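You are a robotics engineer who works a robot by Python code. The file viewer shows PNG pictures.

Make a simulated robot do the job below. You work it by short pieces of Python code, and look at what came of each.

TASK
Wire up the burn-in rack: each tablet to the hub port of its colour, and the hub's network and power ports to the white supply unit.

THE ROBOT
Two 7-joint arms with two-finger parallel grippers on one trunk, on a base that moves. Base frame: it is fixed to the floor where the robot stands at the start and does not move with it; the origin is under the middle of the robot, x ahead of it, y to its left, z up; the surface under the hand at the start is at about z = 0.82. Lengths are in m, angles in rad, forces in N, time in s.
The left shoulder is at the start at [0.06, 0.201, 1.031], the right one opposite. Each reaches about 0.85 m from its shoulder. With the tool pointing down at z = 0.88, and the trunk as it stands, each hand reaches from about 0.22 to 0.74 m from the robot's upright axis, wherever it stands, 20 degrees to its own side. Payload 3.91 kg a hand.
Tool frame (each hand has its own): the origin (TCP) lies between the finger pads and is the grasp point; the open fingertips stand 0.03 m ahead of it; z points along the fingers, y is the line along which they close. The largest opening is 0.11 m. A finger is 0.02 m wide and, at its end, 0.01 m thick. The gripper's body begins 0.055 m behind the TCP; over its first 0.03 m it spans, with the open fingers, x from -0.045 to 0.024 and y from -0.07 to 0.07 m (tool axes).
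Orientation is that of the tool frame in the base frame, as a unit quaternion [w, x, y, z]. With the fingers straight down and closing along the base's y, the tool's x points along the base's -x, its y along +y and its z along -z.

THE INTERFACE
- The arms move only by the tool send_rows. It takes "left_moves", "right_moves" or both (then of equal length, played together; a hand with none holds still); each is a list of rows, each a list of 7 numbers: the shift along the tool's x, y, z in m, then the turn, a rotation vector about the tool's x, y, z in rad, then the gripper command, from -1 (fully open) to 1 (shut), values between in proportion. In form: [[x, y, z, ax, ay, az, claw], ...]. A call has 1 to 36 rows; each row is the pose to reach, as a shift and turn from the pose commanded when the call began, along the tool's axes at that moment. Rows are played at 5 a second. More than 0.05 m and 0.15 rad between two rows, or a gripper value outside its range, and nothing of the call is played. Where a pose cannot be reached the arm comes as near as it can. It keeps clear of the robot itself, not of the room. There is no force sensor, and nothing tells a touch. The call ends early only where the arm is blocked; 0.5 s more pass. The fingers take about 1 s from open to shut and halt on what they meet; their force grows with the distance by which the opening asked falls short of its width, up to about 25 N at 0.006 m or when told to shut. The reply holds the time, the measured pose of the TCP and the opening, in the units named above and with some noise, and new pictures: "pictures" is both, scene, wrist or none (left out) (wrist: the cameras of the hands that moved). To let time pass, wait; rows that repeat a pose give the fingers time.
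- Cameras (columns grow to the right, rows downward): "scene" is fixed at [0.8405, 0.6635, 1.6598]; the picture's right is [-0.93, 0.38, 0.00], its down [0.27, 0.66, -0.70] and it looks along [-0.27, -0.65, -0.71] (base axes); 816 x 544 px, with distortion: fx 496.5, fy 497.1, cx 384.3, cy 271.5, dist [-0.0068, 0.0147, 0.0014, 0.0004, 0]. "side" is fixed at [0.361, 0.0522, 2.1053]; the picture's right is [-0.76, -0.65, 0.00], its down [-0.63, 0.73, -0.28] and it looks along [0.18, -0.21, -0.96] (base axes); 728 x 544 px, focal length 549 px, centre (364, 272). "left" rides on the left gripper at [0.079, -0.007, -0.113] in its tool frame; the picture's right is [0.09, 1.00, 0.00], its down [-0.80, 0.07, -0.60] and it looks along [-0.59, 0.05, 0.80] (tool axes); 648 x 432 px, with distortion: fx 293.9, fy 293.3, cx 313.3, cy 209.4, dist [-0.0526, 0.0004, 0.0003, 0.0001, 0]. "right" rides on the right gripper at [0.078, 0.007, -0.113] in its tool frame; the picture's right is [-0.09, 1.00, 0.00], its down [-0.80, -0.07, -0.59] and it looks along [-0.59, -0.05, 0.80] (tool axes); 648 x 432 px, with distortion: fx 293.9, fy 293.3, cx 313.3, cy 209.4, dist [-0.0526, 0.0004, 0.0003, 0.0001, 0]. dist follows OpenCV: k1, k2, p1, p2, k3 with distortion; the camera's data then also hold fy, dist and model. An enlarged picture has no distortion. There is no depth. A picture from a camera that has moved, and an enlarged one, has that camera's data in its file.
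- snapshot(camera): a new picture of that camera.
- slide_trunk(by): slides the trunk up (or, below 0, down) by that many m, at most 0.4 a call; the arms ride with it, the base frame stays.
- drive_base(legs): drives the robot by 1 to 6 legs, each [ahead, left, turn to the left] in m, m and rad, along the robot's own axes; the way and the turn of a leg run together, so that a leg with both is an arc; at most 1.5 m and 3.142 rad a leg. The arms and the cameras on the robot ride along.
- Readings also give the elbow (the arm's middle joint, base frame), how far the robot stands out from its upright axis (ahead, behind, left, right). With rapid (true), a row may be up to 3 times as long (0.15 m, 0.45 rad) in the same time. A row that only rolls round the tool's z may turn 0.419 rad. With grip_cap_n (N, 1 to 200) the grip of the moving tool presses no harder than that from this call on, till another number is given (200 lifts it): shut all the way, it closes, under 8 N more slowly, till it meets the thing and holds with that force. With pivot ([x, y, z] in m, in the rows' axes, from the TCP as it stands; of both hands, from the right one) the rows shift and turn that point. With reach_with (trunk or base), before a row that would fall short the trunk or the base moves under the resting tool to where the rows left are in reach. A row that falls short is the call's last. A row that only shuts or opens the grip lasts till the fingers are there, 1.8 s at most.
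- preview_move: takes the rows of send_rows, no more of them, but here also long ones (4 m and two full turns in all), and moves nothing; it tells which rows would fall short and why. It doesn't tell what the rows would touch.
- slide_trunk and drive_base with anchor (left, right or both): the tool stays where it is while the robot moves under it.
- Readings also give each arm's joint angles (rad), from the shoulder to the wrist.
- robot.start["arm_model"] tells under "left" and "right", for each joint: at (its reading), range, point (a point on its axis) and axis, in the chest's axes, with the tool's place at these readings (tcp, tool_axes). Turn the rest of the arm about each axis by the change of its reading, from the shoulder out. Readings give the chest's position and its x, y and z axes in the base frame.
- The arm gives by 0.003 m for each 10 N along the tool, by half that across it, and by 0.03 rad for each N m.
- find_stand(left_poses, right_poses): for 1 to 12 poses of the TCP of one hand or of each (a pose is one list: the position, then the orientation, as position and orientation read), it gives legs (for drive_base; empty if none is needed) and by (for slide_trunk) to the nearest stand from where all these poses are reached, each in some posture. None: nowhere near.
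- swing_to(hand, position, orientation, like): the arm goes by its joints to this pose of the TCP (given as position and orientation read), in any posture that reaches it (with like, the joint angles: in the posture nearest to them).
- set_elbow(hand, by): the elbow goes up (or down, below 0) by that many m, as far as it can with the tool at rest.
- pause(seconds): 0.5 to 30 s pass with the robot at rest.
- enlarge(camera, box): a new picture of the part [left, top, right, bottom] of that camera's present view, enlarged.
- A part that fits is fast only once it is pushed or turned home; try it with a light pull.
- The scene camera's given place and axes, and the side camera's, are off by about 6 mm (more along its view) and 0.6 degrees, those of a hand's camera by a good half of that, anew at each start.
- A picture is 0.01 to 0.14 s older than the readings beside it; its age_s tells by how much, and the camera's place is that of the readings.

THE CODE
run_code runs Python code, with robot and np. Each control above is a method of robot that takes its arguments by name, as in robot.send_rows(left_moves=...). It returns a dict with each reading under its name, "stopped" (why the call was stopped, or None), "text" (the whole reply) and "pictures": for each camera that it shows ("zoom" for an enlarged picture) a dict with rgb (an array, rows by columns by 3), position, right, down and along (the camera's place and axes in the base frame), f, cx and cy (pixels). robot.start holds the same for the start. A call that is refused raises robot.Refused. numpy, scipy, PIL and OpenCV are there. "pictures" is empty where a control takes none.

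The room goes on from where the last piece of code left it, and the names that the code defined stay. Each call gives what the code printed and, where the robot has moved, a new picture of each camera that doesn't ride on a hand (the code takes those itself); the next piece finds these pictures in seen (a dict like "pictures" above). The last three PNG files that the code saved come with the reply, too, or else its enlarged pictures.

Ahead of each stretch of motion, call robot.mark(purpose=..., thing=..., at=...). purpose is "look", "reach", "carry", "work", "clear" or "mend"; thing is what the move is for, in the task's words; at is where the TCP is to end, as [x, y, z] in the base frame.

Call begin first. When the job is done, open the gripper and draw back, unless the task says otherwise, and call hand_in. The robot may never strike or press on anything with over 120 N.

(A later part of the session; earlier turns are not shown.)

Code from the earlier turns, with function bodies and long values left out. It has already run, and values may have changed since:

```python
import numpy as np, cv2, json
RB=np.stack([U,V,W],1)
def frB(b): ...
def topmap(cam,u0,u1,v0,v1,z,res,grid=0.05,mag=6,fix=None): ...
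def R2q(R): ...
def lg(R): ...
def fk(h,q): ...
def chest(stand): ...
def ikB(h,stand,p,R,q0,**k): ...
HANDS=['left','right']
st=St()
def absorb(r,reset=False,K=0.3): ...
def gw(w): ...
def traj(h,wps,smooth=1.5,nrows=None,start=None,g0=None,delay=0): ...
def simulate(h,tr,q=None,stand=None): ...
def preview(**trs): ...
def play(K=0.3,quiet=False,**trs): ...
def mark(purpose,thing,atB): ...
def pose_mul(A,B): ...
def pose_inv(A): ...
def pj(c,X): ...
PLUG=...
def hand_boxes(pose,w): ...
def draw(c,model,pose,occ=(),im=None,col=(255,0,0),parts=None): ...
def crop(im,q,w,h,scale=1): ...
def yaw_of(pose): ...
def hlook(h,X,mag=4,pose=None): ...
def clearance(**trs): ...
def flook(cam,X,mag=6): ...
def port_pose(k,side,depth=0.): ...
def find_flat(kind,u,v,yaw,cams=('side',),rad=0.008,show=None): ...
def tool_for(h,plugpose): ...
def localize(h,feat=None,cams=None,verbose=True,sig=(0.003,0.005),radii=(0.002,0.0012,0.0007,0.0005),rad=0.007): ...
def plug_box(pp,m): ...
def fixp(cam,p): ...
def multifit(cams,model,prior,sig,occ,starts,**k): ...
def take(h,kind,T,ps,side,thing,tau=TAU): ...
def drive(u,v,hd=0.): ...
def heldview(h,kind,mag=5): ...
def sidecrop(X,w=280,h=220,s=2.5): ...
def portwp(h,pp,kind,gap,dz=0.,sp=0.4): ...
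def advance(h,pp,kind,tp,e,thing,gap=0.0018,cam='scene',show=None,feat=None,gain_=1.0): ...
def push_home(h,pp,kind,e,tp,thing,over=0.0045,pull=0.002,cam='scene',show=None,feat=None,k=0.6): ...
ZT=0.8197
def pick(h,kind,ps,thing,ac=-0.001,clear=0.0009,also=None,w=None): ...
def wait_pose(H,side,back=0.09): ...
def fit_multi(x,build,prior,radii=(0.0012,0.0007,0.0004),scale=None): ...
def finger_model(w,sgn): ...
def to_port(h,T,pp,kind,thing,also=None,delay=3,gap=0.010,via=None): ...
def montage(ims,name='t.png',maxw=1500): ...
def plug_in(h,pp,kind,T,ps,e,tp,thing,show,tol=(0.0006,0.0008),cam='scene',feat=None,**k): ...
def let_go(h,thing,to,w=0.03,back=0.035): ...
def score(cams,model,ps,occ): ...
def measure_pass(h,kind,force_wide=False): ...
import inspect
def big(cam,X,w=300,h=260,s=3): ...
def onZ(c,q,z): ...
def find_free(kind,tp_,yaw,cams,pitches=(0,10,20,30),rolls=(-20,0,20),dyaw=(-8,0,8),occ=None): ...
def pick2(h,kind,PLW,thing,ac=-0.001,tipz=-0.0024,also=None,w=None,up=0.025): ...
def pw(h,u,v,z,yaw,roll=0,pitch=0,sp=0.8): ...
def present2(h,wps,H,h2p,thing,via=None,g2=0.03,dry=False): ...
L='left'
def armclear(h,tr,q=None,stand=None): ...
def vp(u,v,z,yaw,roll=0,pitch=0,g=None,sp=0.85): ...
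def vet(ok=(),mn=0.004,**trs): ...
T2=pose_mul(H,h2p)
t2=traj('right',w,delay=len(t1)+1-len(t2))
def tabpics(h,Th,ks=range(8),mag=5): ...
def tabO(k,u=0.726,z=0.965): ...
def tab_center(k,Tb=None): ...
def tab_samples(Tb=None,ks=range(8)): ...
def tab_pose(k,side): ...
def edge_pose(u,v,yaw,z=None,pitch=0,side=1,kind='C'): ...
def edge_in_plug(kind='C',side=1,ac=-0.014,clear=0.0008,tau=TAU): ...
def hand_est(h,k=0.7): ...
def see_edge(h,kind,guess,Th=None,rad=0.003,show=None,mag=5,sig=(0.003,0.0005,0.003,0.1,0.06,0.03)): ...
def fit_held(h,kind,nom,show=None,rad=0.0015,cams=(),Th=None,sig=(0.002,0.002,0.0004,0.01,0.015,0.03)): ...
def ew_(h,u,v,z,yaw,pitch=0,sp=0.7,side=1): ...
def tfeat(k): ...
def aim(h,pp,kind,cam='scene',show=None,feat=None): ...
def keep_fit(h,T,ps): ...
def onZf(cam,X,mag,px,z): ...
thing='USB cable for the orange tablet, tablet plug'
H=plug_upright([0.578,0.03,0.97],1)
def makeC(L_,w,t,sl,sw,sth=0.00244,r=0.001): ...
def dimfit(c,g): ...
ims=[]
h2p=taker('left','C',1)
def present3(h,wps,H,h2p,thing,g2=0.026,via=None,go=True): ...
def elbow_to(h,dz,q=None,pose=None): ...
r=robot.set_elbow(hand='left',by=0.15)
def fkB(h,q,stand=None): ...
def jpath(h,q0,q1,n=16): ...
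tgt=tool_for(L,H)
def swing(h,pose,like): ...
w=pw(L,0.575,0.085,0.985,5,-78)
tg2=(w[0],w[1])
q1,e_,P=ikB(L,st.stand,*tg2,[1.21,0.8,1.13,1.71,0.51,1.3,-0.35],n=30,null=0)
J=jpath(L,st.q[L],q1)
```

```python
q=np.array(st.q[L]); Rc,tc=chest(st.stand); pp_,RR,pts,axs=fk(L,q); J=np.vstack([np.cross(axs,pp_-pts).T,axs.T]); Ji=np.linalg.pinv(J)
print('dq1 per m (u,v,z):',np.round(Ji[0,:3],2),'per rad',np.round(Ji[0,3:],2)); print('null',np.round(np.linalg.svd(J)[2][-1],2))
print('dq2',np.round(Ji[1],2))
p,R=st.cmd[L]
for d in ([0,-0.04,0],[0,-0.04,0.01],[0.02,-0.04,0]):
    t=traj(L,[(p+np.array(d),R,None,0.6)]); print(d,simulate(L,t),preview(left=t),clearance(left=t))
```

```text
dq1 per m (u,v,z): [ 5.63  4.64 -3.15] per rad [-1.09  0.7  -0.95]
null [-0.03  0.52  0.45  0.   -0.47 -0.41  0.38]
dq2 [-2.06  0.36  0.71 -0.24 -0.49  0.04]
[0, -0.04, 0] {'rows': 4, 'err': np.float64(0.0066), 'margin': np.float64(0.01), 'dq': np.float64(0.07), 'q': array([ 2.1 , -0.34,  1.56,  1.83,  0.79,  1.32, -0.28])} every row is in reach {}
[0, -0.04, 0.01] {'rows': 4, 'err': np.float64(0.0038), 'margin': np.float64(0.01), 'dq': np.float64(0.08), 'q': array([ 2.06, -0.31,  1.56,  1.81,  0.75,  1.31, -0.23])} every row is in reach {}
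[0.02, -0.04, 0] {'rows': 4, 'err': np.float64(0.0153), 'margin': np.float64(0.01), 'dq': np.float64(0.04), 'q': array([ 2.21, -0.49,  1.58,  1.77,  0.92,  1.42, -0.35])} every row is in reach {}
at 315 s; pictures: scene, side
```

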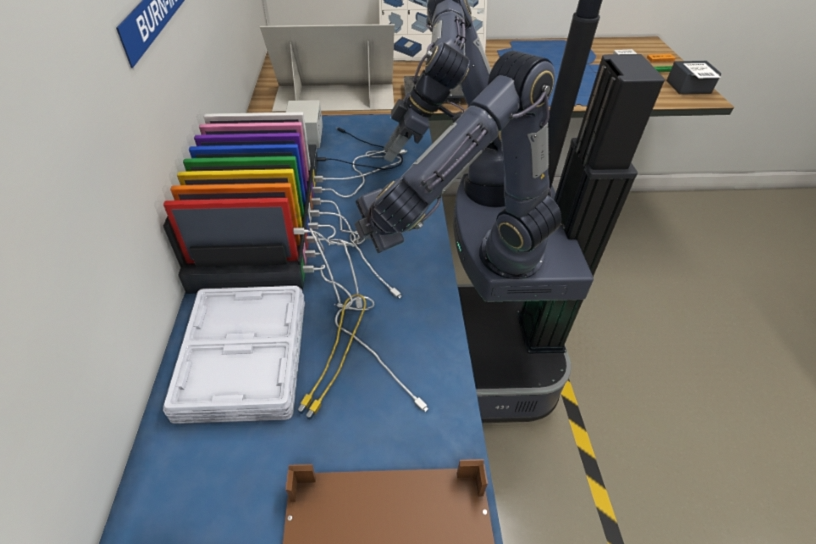

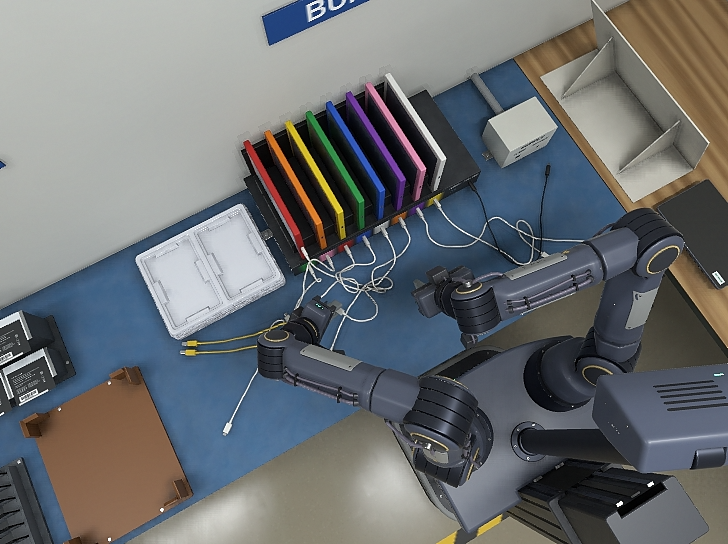

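```python
play(K=0,left=traj(L,[(p+np.array([-0.004,-0.04,0.012]),R,None,0.6)]))
q1,e_,P=ikB(L,st.stand,*tgt,[1.21,0.8,1.13,1.71,0.51,1.3,-0.35],n=30,null=0); J=jpath(L,st.q[L],q1); print([np.round(pose_mul((p,R),st.held[L])[0],3) for p,R,P in J[::4]],clearance(left=[(p,R,1.0) for p,R,P in J]))
try:
    swing(L,tgt,q1); done=True
except robot.Refused as ex:
    print(ex); done=False
if done:
    t2=traj('right',[(T2[0]-T2[1][:,2]*0.065,T2[1],gw(0.026),0.8),(T2[0]-T2[1][:,2]*0.035,T2[1],gw(0.026),0.5)]) if (T2:=pose_mul(H,h2p)) else None
    assert vet(right=t2); play(K=0.15,quiet=True,right=t2)
    T,ps,ims=measure_pass('left','C'); print(st.passok)
    montage(ims)
```

```text
t=316.3 left at [0.564  0.0852 0.9922] err mm [ 2.  -1.6  0.3] mrad [1.4 0.1 4. ] w 0.0115 q [ 2.03 -0.41  1.43  1.82  0.84  1.4  -0.31]
[array([0.57 , 0.07 , 0.972]), array([0.561, 0.075, 1.017]), array([0.559, 0.08 , 1.028]), array([0.567, 0.069, 1.01 ]), array([0.578, 0.03 , 0.97 ])] {}
swing None [ 1.2   0.79  1.11  1.72  0.53  1.31 -0.36] [-0.2  0.1  1. ] [ 1.  0. -3.]
  {'right': (6, 0.0, 0.42, 0.1, array([-0.66,  0.84,  0.8 ,  1.33, -1.15,  1.54,  1.52]))} {'hands': (0.0159, 5)} {'right': {}} every row is in reach
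 loc right n 762 med 0.24 dx [-1.8  0.7  0.2 -0.  -0.2  3.9] sd [0.2  0.08 0.19]
 plug [0.5767 0.03   0.9705] shift in grip mm [-0.3 -0.2  0.9] mrad [19. 83. 10.] hand offset [-0.7 -0.3 -0.3] {'n': [54, 58, 64], 'med': [0.38, 0.24, 0.09], 'score': np.float64(3.8), 's2': np.float64(1.9)}
True
at 321 s; pictures: scene, side, t.png
```

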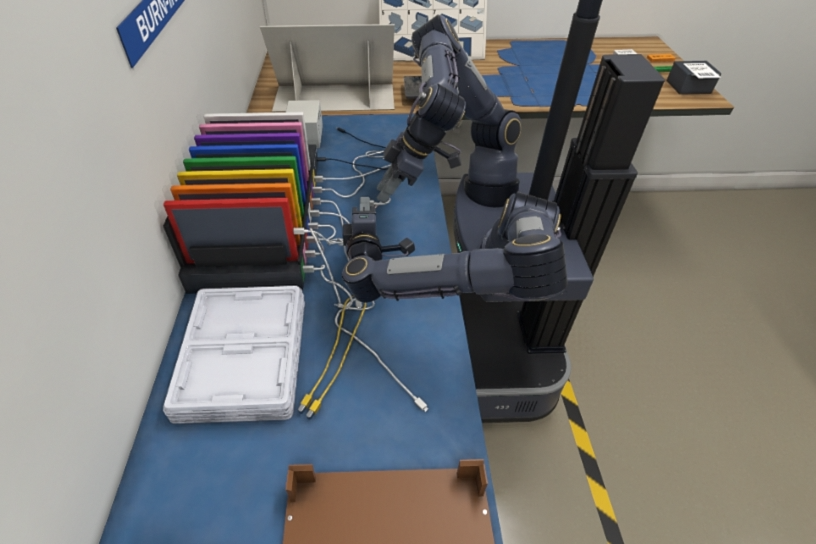

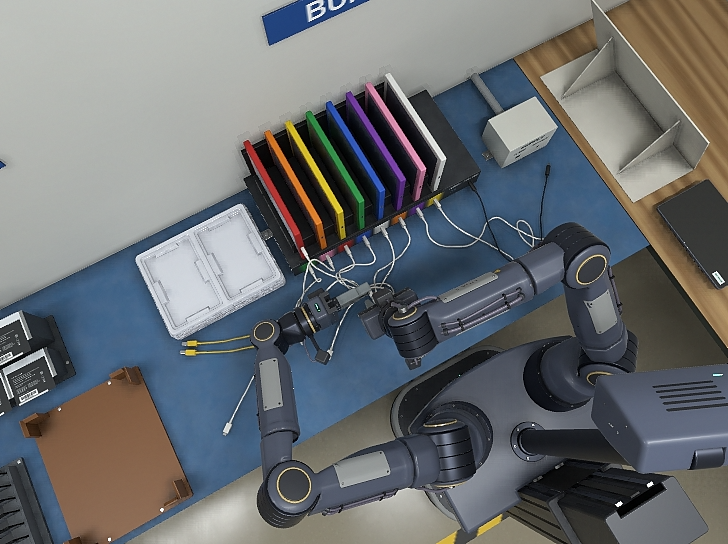

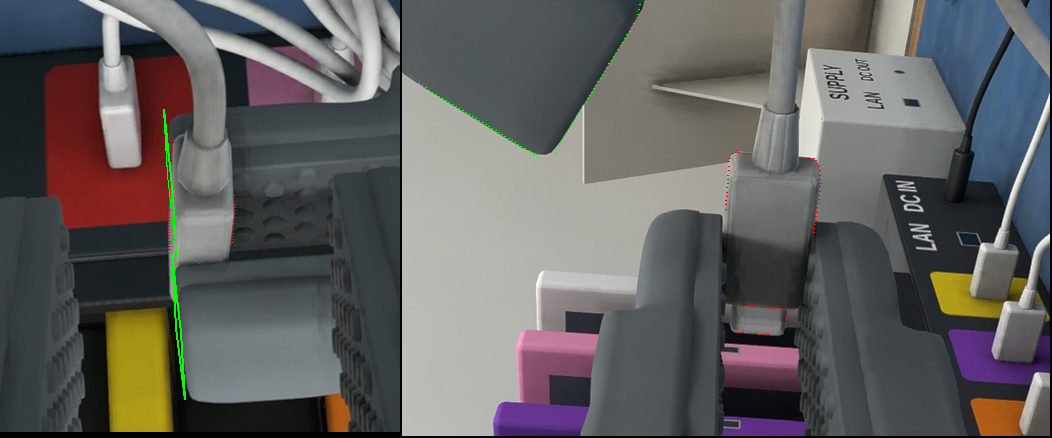

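```python
T,ims=take('left','C',T,ps,1,thing)
pp=tab_pose(1,1); F=tfeat(1); p,R=st.cmd['left']; g=gw(0.022)
trL=traj('left',[(p-R[:,2]*0.05,R,None,0.8),vp(0.555,0.17,0.97,20,-58,g=g,sp=1),vp(0.52,0.26,0.955,55,-22,g=g,sp=1),vp(0.50,0.32,0.93,95,0,g=g,sp=1)])
print(simulate('left',trL),armclear('left',trL))
to_port('right',T['right'],pp,'C',thing,also=trL,gap=0.011)
sh=[]
T,ps,e,tp,e0=aim('right',pp,'C',show=sh,feat=F)
montage(sh+ims)
```

```text
picker reaches back to -13.9 mm; taker at -23.9, 8.6
t=322.4 right at [0.5449 0.0318 0.9878] err mm [ 0.8 -0.4 -1.5] mrad [-1.4 -4.1  2.8] w 0.0259 q [-0.67  0.89  0.74  1.32 -1.16  1.51  1.6 ]
  taker width 0.006
 loc right n 310 med 0.24 dx [-0.3  0.4 -0.  -1.6 -0.7  5.6] sd [0.42 0.13 0.45]
  in taker [-20.3321  -1.5973  33.5071] nominal [-20.7358   0.      33.4084] mrad [ 3. -2.  1.] [105, 79] [0.23, 0.48] 2.72
{'rows': 21, 'err': np.float64(0.0), 'margin': np.float64(0.37), 'dq': np.float64(0.26), 'q': array([ 1.61,  0.21,  1.28,  1.58, -0.54,  1.39,  1.38])} {}
  {'right': (11, np.float64(0.49), np.float64(0.1)), 'left': (21, np.float64(0.37), np.float64(0.26))} {'hands': (0.0043, 0), 'r:tablets': (0.0213, 10)}
 loc right n 208 med 0.23 dx [ 0.  -0.   0.8  1.7  2.5  2.3] sd [0.13 0.07 0.06]
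 plug by hand mm [-17.01  -0.67  -1.29] by fit [-16.96  -0.74  -1.3 ] tip [-10.46  -0.79  -1.31] mrad [ 3.  2. -7.] [27, 84] [0.14, 0.3] 3.85
at 329 s; pictures: scene, side, t.png
```

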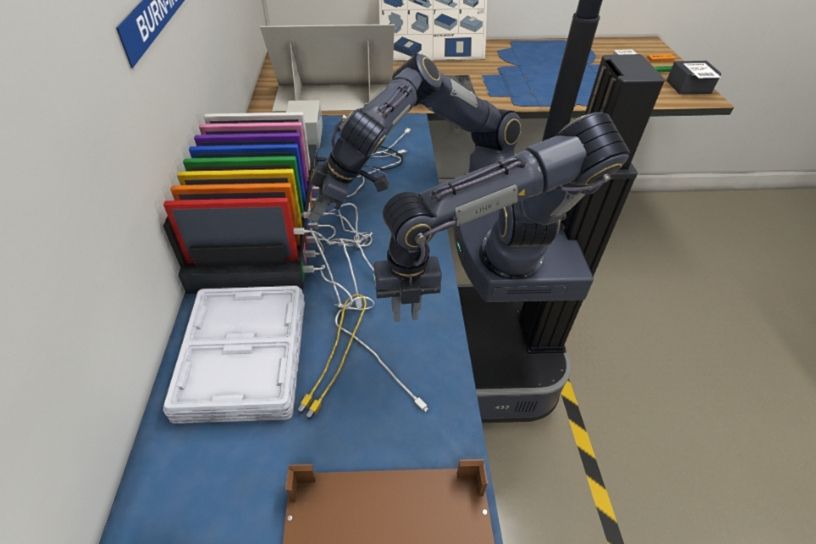

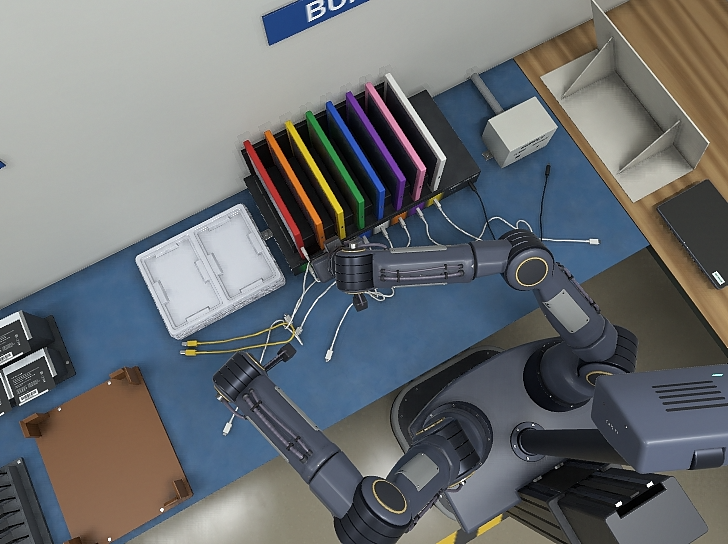

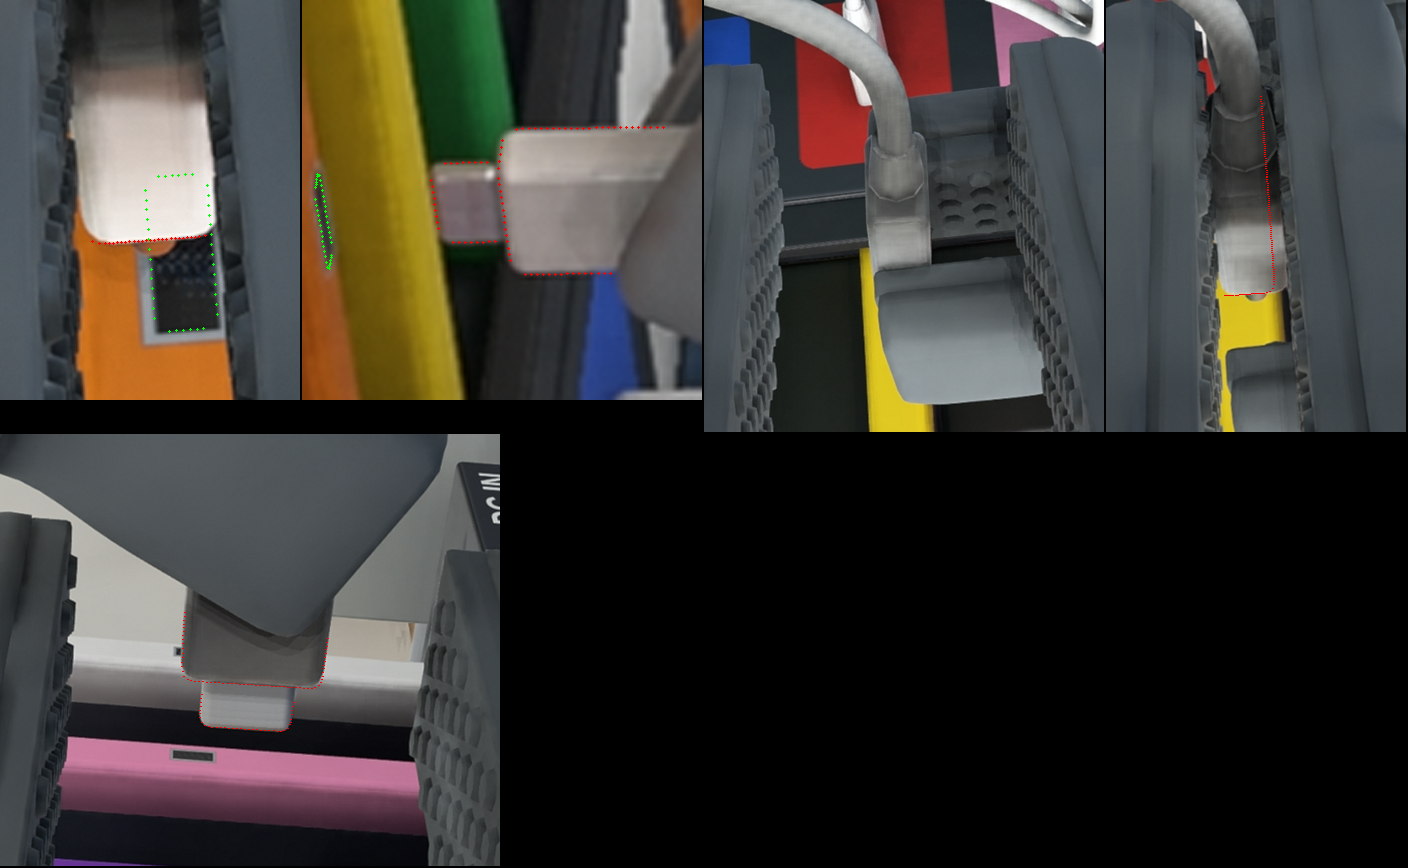

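```python
def plug_in2(h,pp,kind,T,ps,e,tp,thing,show,feat=None,cam='scene',over=0.004,tol=(0.0008,0.0007),tries=2,gain_=0.85):
    keep_fit(h,T,ps)
    T,ps,e,tp=advance(h,pp,kind,tp,e,thing,gap=0.0022,show=show,cam=cam,feat=feat,gain_=gain_)
    for i in range(tries):
        if abs(tp[1])<=tol[0] and abs(tp[2])<=tol[1]: break
        p,R=st.cmd[h]; d=pp[1]@np.array([np.clip(-0.0012-tp[0],-0.0005,0.001),-0.7*tp[1],-0.7*tp[2]])
        play(K=0,quiet=True,**{h:[(p+d*0.6,R,1.0),(p+d,R,1.0)]}); T,ps,e,tp,e0=aim(h,pp,kind,cam,show=show,feat=feat)
    st.lastaim=(T,ps,e,tp)
    if abs(tp[1])>tol[0]*1.15 or abs(tp[2])>tol[1]*1.15: print('NOT ALIGNED'); return False
    keep_fit(h,T,ps)
    ok=push_home(h,pp,kind,e,tp,thing,show=show,cam=cam,feat=feat,over=over,k=0.6); print('seated',ok)
    if ok: st.plugged.append(plug_box(pp,PLUG[kind]))
    return ok
sh=[]
ok=plug_in2('right',pp,'C',T,ps,e,tp,thing,sh,feat=F)
montage(sh+[topmap('side',0.42,0.72,0.02,0.50,ZT+0.004,0.0005,fix=fixp)])
```

```text
loc right n 203 med 0.19 dx [-0.4 -0.1  0.1  1.7  2.2  2.6] sd [0.12 0.06 0.06]
 plug by hand mm [-9.1   0.58 -0.26] by fit [-9.84  0.29 -0.04] tip [-3.34  0.3  -0.06] mrad [4. 3. 1.] [32, 79] [0.47, 0.49] 3.85
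 loc right n 201 med 0.20 dx [-5.6  1.   0.6  0.8  9.9  4.8] sd [0.13 0.07 0.06]
 pushed: by hand [-1.14 -0.25  1.11] width 0.0059
 loc right n 205 med 0.22 dx [0.6 0.1 0.5 2.2 1.  2.7] sd [0.13 0.06 0.06]
 plug by hand mm [-1.02 -0.28  0.08] by fit [-0.81 -0.17  0.24] tip [ 5.69 -0.14  0.22] mrad [3. 2. 4.] [28, 57] [0.28, 0.26] 3.93
seated True
at 333 s; pictures: scene, side, t.png
```

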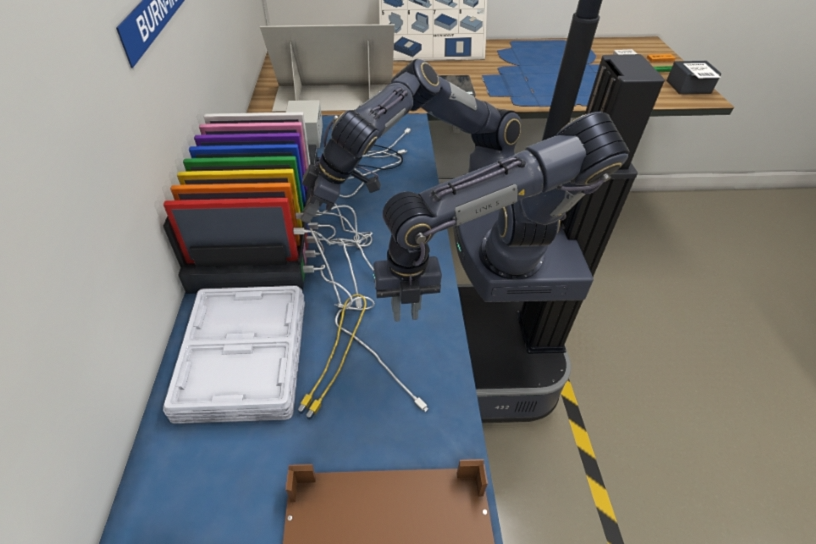

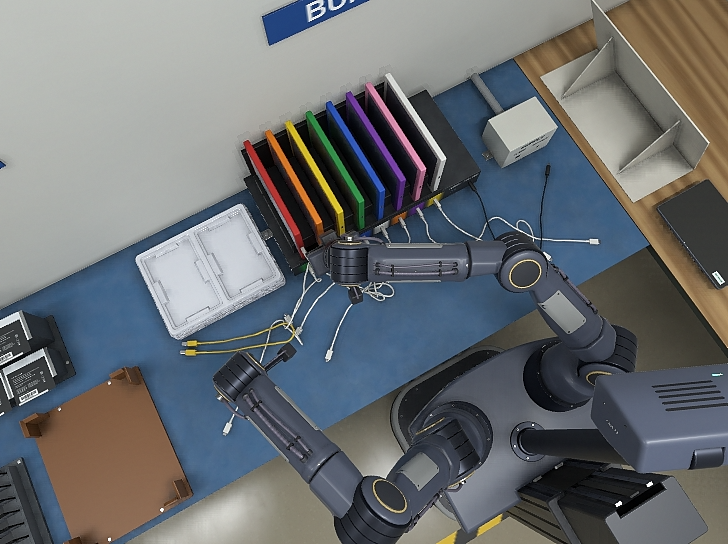

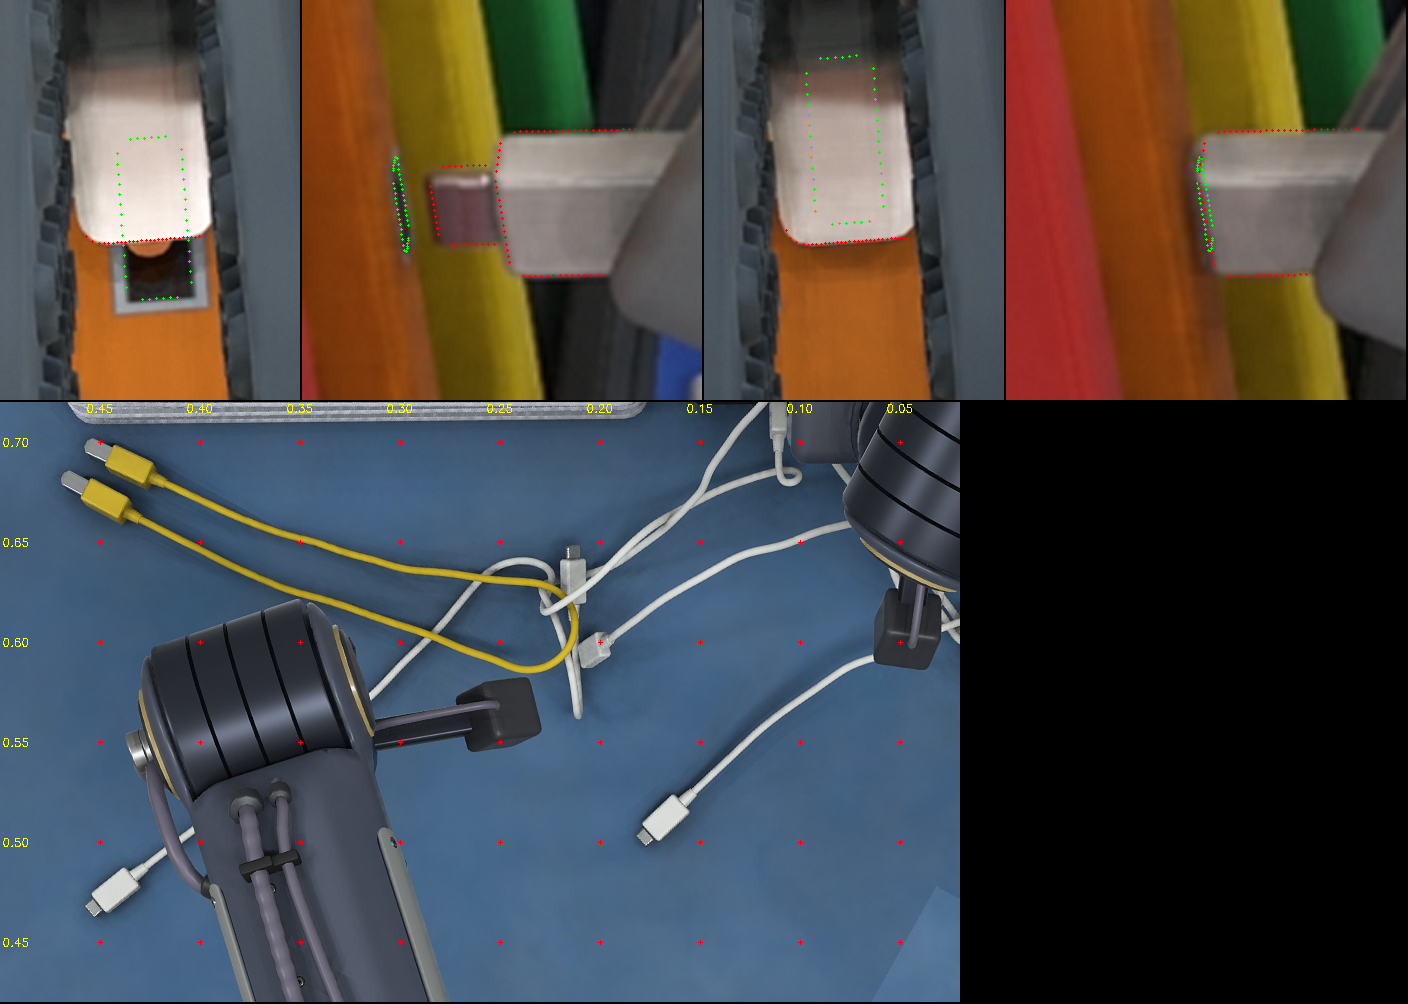

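```python
def seat_gap(pp,kind,cams=('scene',),show=None,occ=None,extra=()):
    m=PLUG[kind]; occ=(occ if occ is not None else sum([hand_boxes(st.cmd[h],st.w[h]) for h in HANDS],[]))+[(pp,[0.0007,-0.05,-0.05],[0.05,0.05,0.05])]
    cs=[flook(k,pp[0]-pp[1][:,0]*0.008) for k in cams]+list(extra)
    for c in cs: c['step']=1.5
    g=(pp[0]-pp[1][:,0]*0.0005,pp[1]); ps,info=multifit(cs,m,g,[0.003,0.0003,0.0003,0.01,0.01,0.02],occ,[[a,0,0] for a in (-0.0015,-0.0005,0.0003)],radii=(0.001,0.0006,0.0004),parts=['body'])
    e=pose_mul(pose_inv(pp),ps)
    if show is not None: show+=[crop(draw(c,m,ps,occ,parts=['body']),pj(c,ps[0]-ps[1][:,0]*0.007)[0],110,90,4) for c in cs]
    return np.round(e[0]*1e3,2),np.round(lg(e[1])*1e3),info['n'],info['med']
sh=[]
for k in (0,1): print('tab',k,seat_gap(tab_pose(k,1),'C',show=sh))
for k in (0,1): print('hub',k,seat_gap(port_pose(k,1),'A',show=sh))
print('tab0 side',seat_gap(tab_pose(0,1),'C',cams=('side',),show=sh))
sh.append(hlook('right',tab_pose(0,1)[0],6)['rgb'])
montage(sh)
```

```text
tab 0 (array([-0.66,  0.06,  0.2 ]), array([ -3.,   5., -29.]), [95], [0.46])
tab 1 (array([-0.78, -0.01, -0.  ]), array([-1.,  1., -3.]), [60], [0.24])
hub 0 (array([-0.66,  0.16,  0.12]), array([-12.,  -1.,  -1.]), [108], [0.52])
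hub 1 (array([-1.06,  0.27,  0.23]), array([-8., -1.,  2.]), [99], [0.28])
tab0 side (array([-0.96, -0.01, -0.32]), array([-1., -5.,  1.]), [72], [0.02])
at 333 s; pictures: t.png
```

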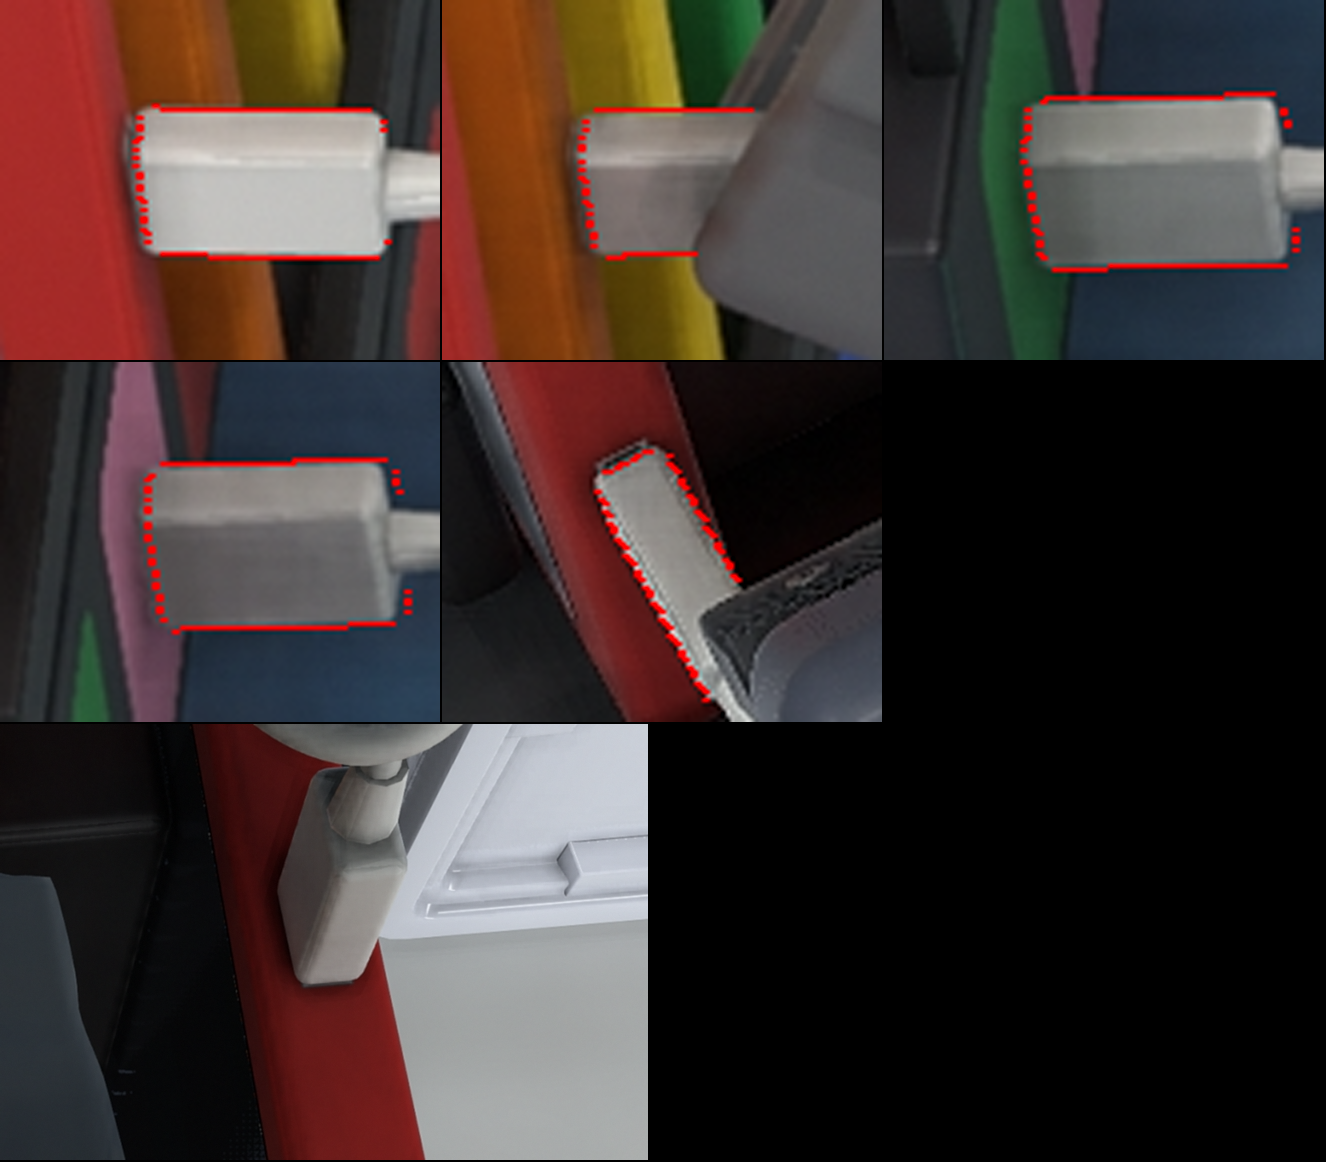

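```python
p,R=st.cmd['right']; mark('work',thing,p-pp[1][:,0]*0.0015)
play(K=0,quiet=True,right=[(p-pp[1][:,0]*0.0008,R,1.0),(p-pp[1][:,0]*0.0016,R,1.0)])
Tq=localize('right',F); print(np.round(pose_mul(pose_inv(pp),pose_mul(Tq,st.held['right']))[0]*1e3,2), seat_gap(pp,'C'))
sh=[]
k4=find_flat('C',0.5055,0.1745,131,show=sh)
montage(sh+[big('scene',[0.61,0.21,0.84],360,360,2.2),hlook('left',[0.6,0.2,0.83],2)['rgb']])
```

```text
loc right n 193 med 0.21 dx [ 1.2 -0.1  0.4  1.9 -1.1  2.3] sd [0.13 0.07 0.06]
[-1.99 -0.26 -0.15] (array([-1.76, -0.09, -0.05]), array([-1.,  1., -7.]), [62], [0.24])
 found C [0.5053 0.1751 0.8232] yaw 132.4 [29] [0.47]
at 333 s; pictures: scene, side, t.png
```

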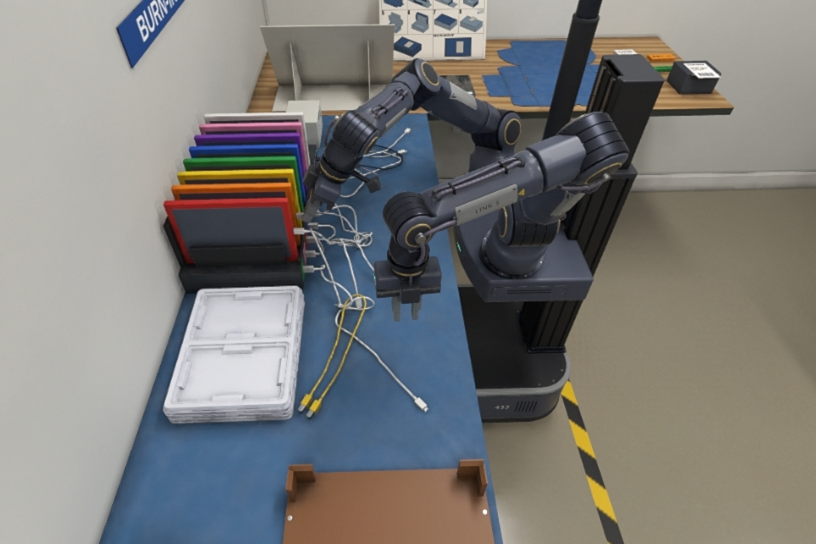

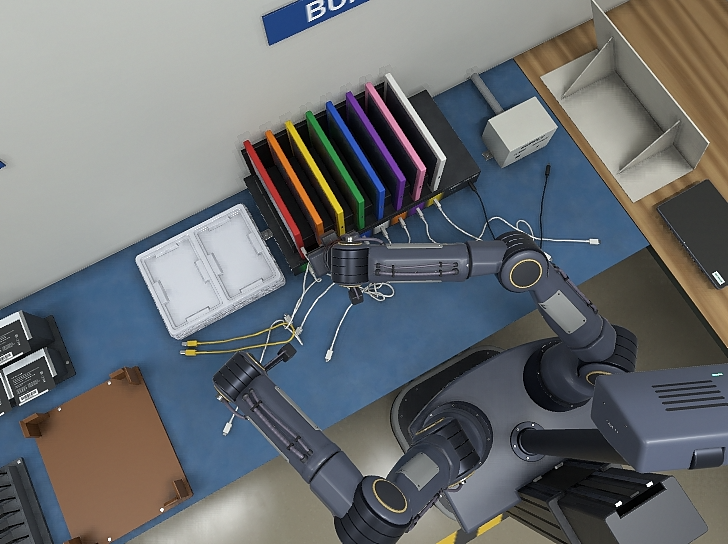

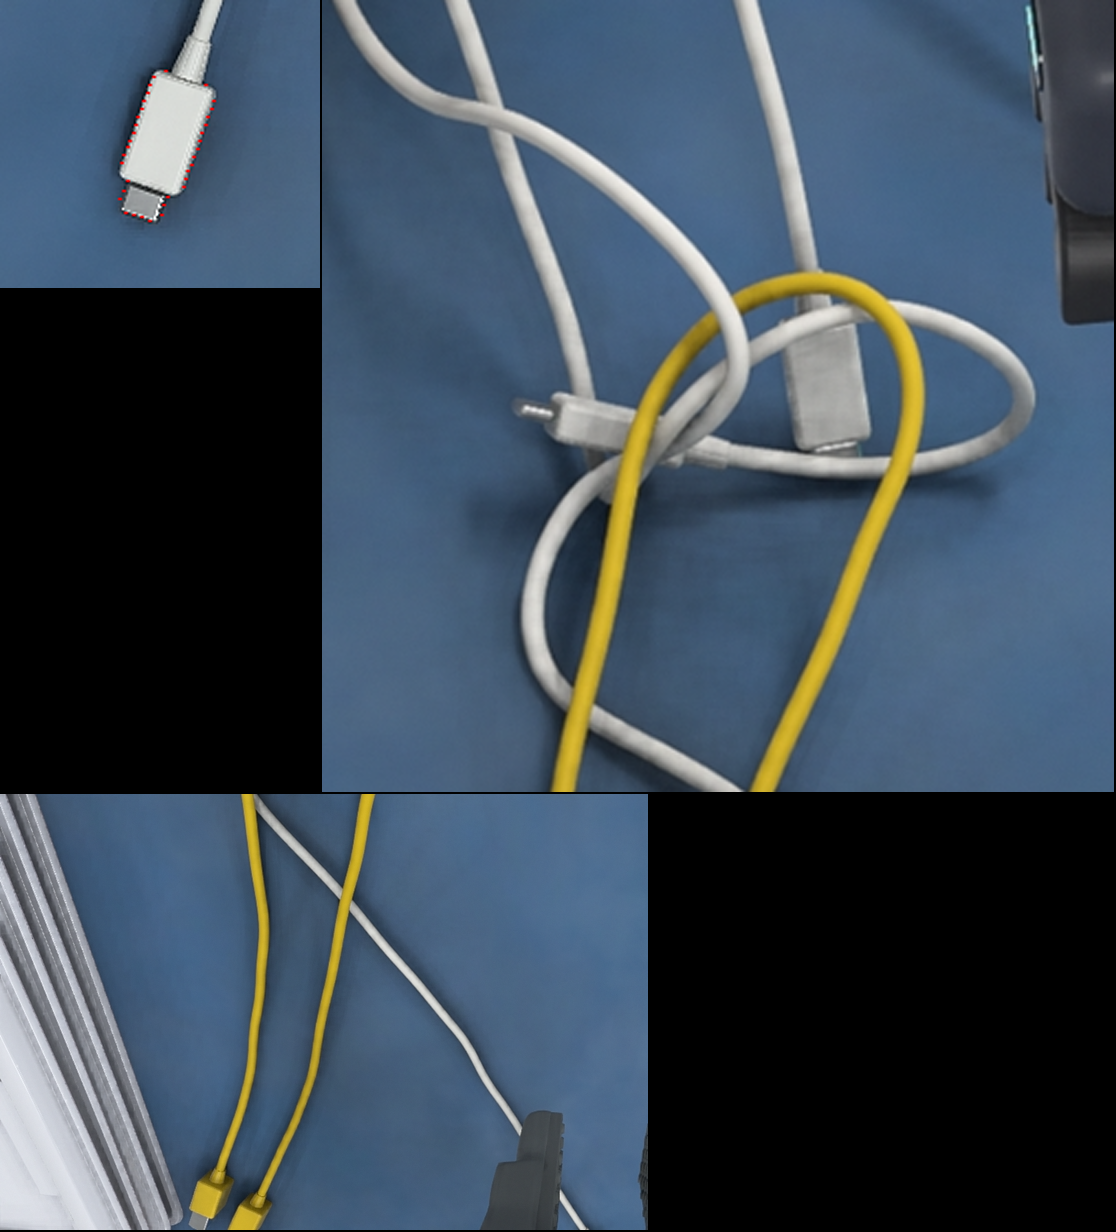

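```python
def probe(h,pp,kind,c,F,show=None):
    """command the plug's face to depth c (by the hand's commanded pose) and measure"""
    p,R=st.cmd[h]; ax=pp[1][:,0]; c0=pose_mul(pose_inv(pp),pose_mul(st.cmd[h],st.held[h]))[0][0]; d=c-c0; n=max(2,int(abs(d)/0.0015)+1)
    play(K=0,quiet=True,**{h:[(p+ax*d*(i+1)/n,R,1.0) for i in range(n)]})
    Tq=localize(h,F,verbose=False); a=pose_mul(pose_inv(pp),pose_mul(Tq,st.held[h]))[0]; g=seat_gap(pp,kind,show=show)
    print('cmd %.1f  by hand'%(c*1e3),np.round(a*1e3,2),'by scene',g[0],g[1],'joint-read lag',np.round(np.dot(st.meas[h][0]-st.cmd[h][0],ax)*1e3,1),'w',st.w[h])
print(pose_mul(pose_inv(pp),pose_mul(st.cmd['right'],st.held['right']))[0]*1e3)
mark('work',thing,st.cmd['right'][0]+pp[1][:,0]*0.002); sh=[]
for c in (0.0,0.002,0.0045,0.007): probe('right',pp,'C',c,F,sh)
montage(sh)
```

```text
[-3.2262  0.1818 -0.0299]
cmd 0.0  by hand [-1.98 -0.19  0.78] by scene [-1.63  0.29  0.23] [-1. -0.  0.] joint-read lag -0.5 w 0.0059
cmd 2.0  by hand [-0.96 -0.2   0.88] by scene [-0.66  0.41  0.32] [-1. -0.  2.] joint-read lag -1.3 w 0.0059
cmd 4.5  by hand [-0.66 -0.21  0.88] by scene [-0.6   0.42  0.31] [-1. -1.  6.] joint-read lag -3.5 w 0.0059
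cmd 7.0  by hand [-0.53 -0.21  0.91] by scene [-0.2   0.38  0.27] [-1. -1.  7.] joint-read lag -5.8 w 0.0059
at 336 s; pictures: scene, side, t.png
```

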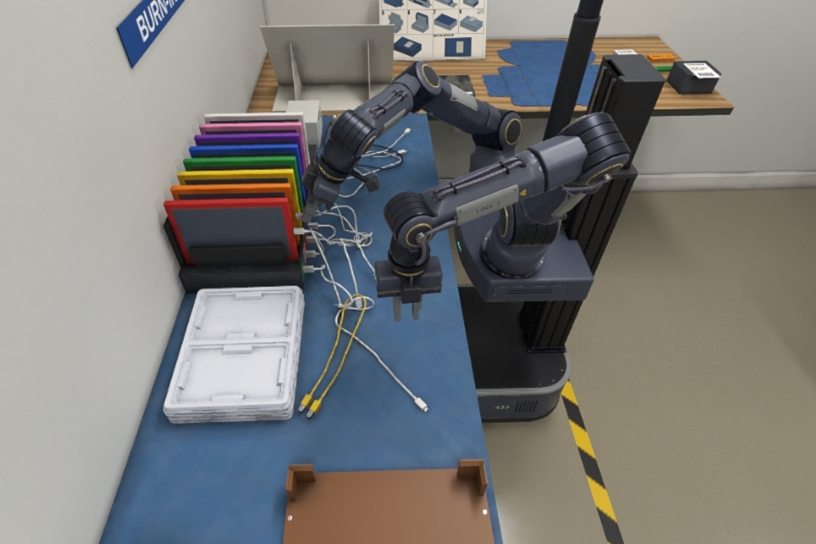

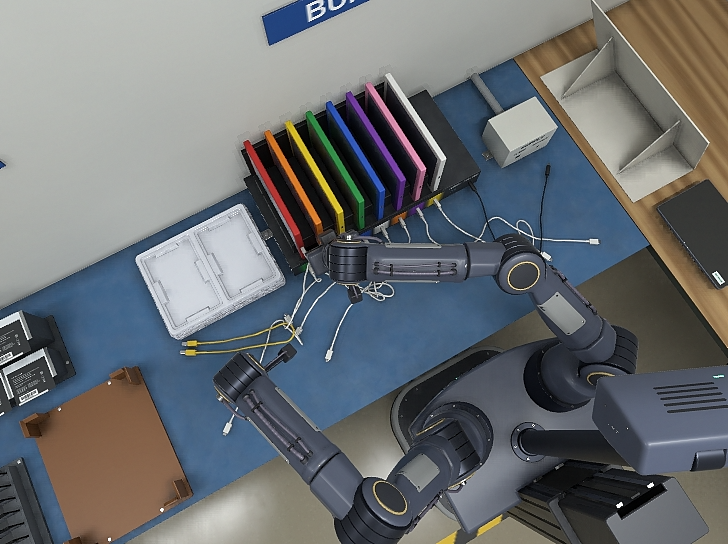

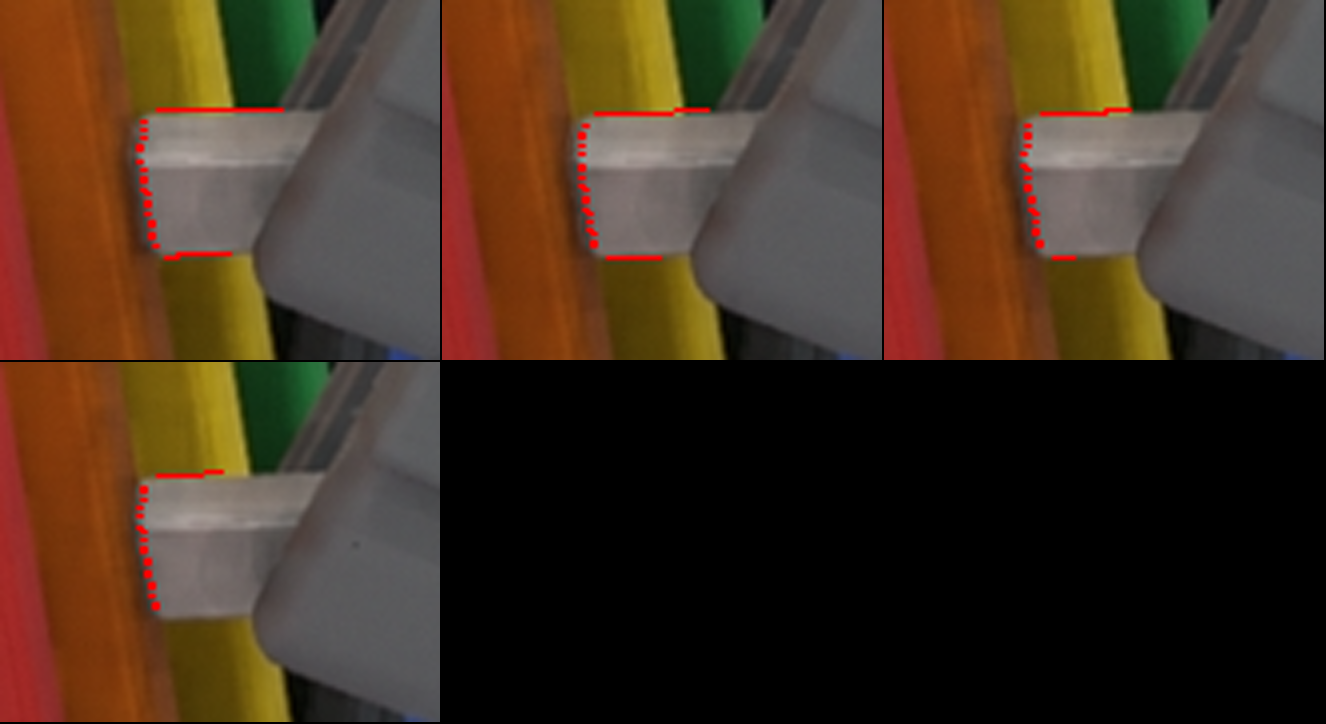

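```python
sh=[]
for c in (-0.0016,-0.0026): probe('right',pp,'C',c,F,sh)
montage(sh)
```

```text
cmd -1.6  by hand [-0.56 -0.23  0.29] by scene [-0.26  0.17  0.16] [-1.  1. -5.] joint-read lag 3.4 w 0.0059
cmd -2.6  by hand [-1.51 -0.24 -0.37] by scene [-1.26  0.16  0.16] [-1.  1. -8.] joint-read lag 1.6 w 0.0059
at 338 s; pictures: scene, side, t.png
```

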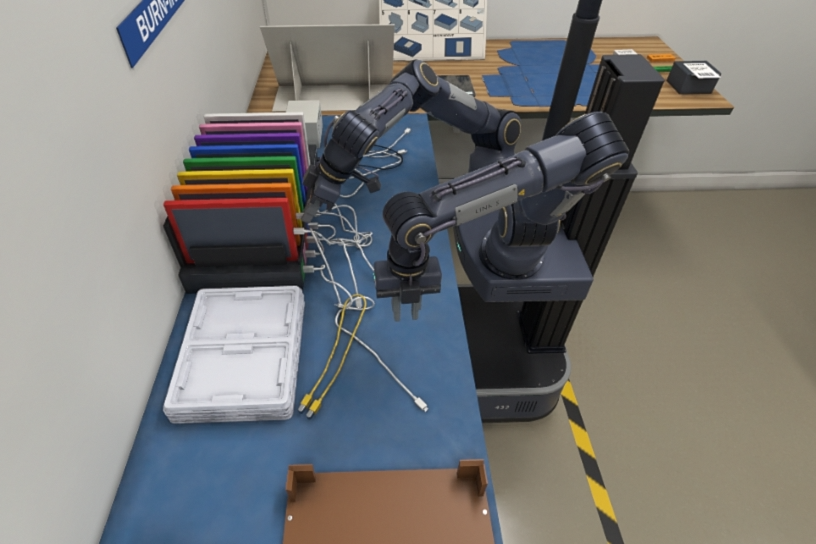

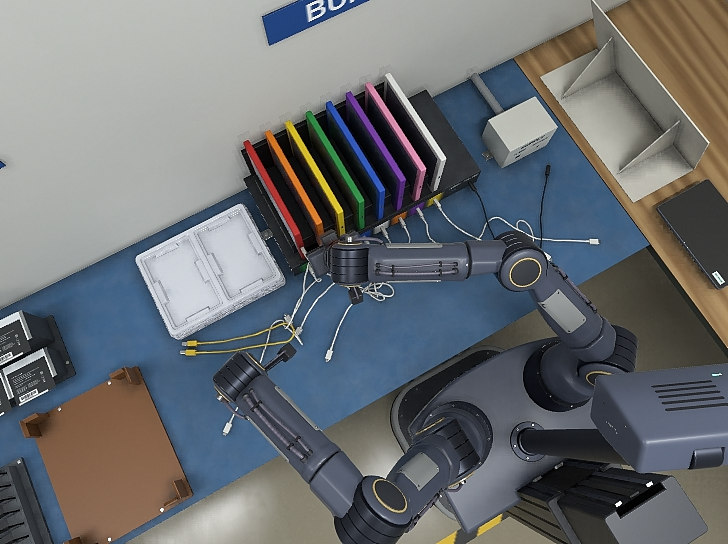

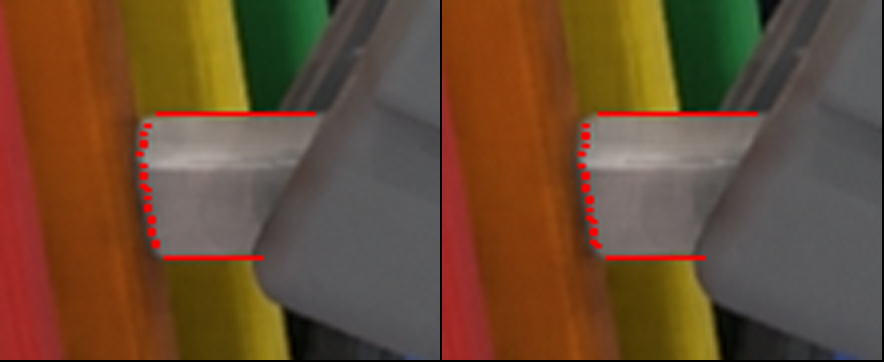

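```python
sh=[]
probe('right',pp,'C',0.0055,F,sh); probe('right',pp,'C',-0.0008,F,sh)
def push_home(h,pp,kind,e,tp,thing,over=0.0052,pull=0.0011,cam='scene',show=None,feat=None,k=0.6):
    p,R=st.cmd[h]; ax=pp[1][:,0]; lat=-k*pp[1]@np.array([0,tp[1],tp[2]]); mark('work',thing,p-ax*e[0][0])
    w=[(p+lat+ax*max(-tp[0]-0.0003,0.0005),R,None,0.05)] if tp[0]<0 else []
    play(K=0,quiet=True,**{h:traj(h,w+[(p+lat+ax*(-e[0][0]+over),R,None,0.08)],smooth=0.5)})
    T=localize(h,feat); a0=pose_mul(pose_inv(pp),pose_mul(T,st.held[h]))[0]; print(' pushed: by hand',np.round(a0*1e3,2),'width',st.w[h])
    if a0[0]<-0.0013:
        aim(h,pp,kind,cam,show=show,feat=feat); return False
    p,R=st.cmd[h]; play(K=0,quiet=True,**{h:traj(h,[(p-ax*(over+pull-min(a0[0],0)),R,None,0.1)],smooth=0.5)})
    T,ps,e,tp,e0=aim(h,pp,kind,cam,show=show,feat=feat)
    return e[0][0]>-0.001
exec(inspect.getsource(plug_in2).replace('over=0.004,','over=0.0052,'))
montage(sh)
```

```text
cmd 5.5  by hand [-0.58 -0.22  0.64] by scene [-0.27  0.28  0.2 ] [-1. -1.  5.] joint-read lag -5.3 w 0.0059
cmd -0.8  by hand [-0.61 -0.25 -0.23] by scene [-0.3  -0.12 -0.09] [-2.  1. -4.] joint-read lag 1.4 w 0.0059
at 341 s; pictures: scene, side, t.png
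```

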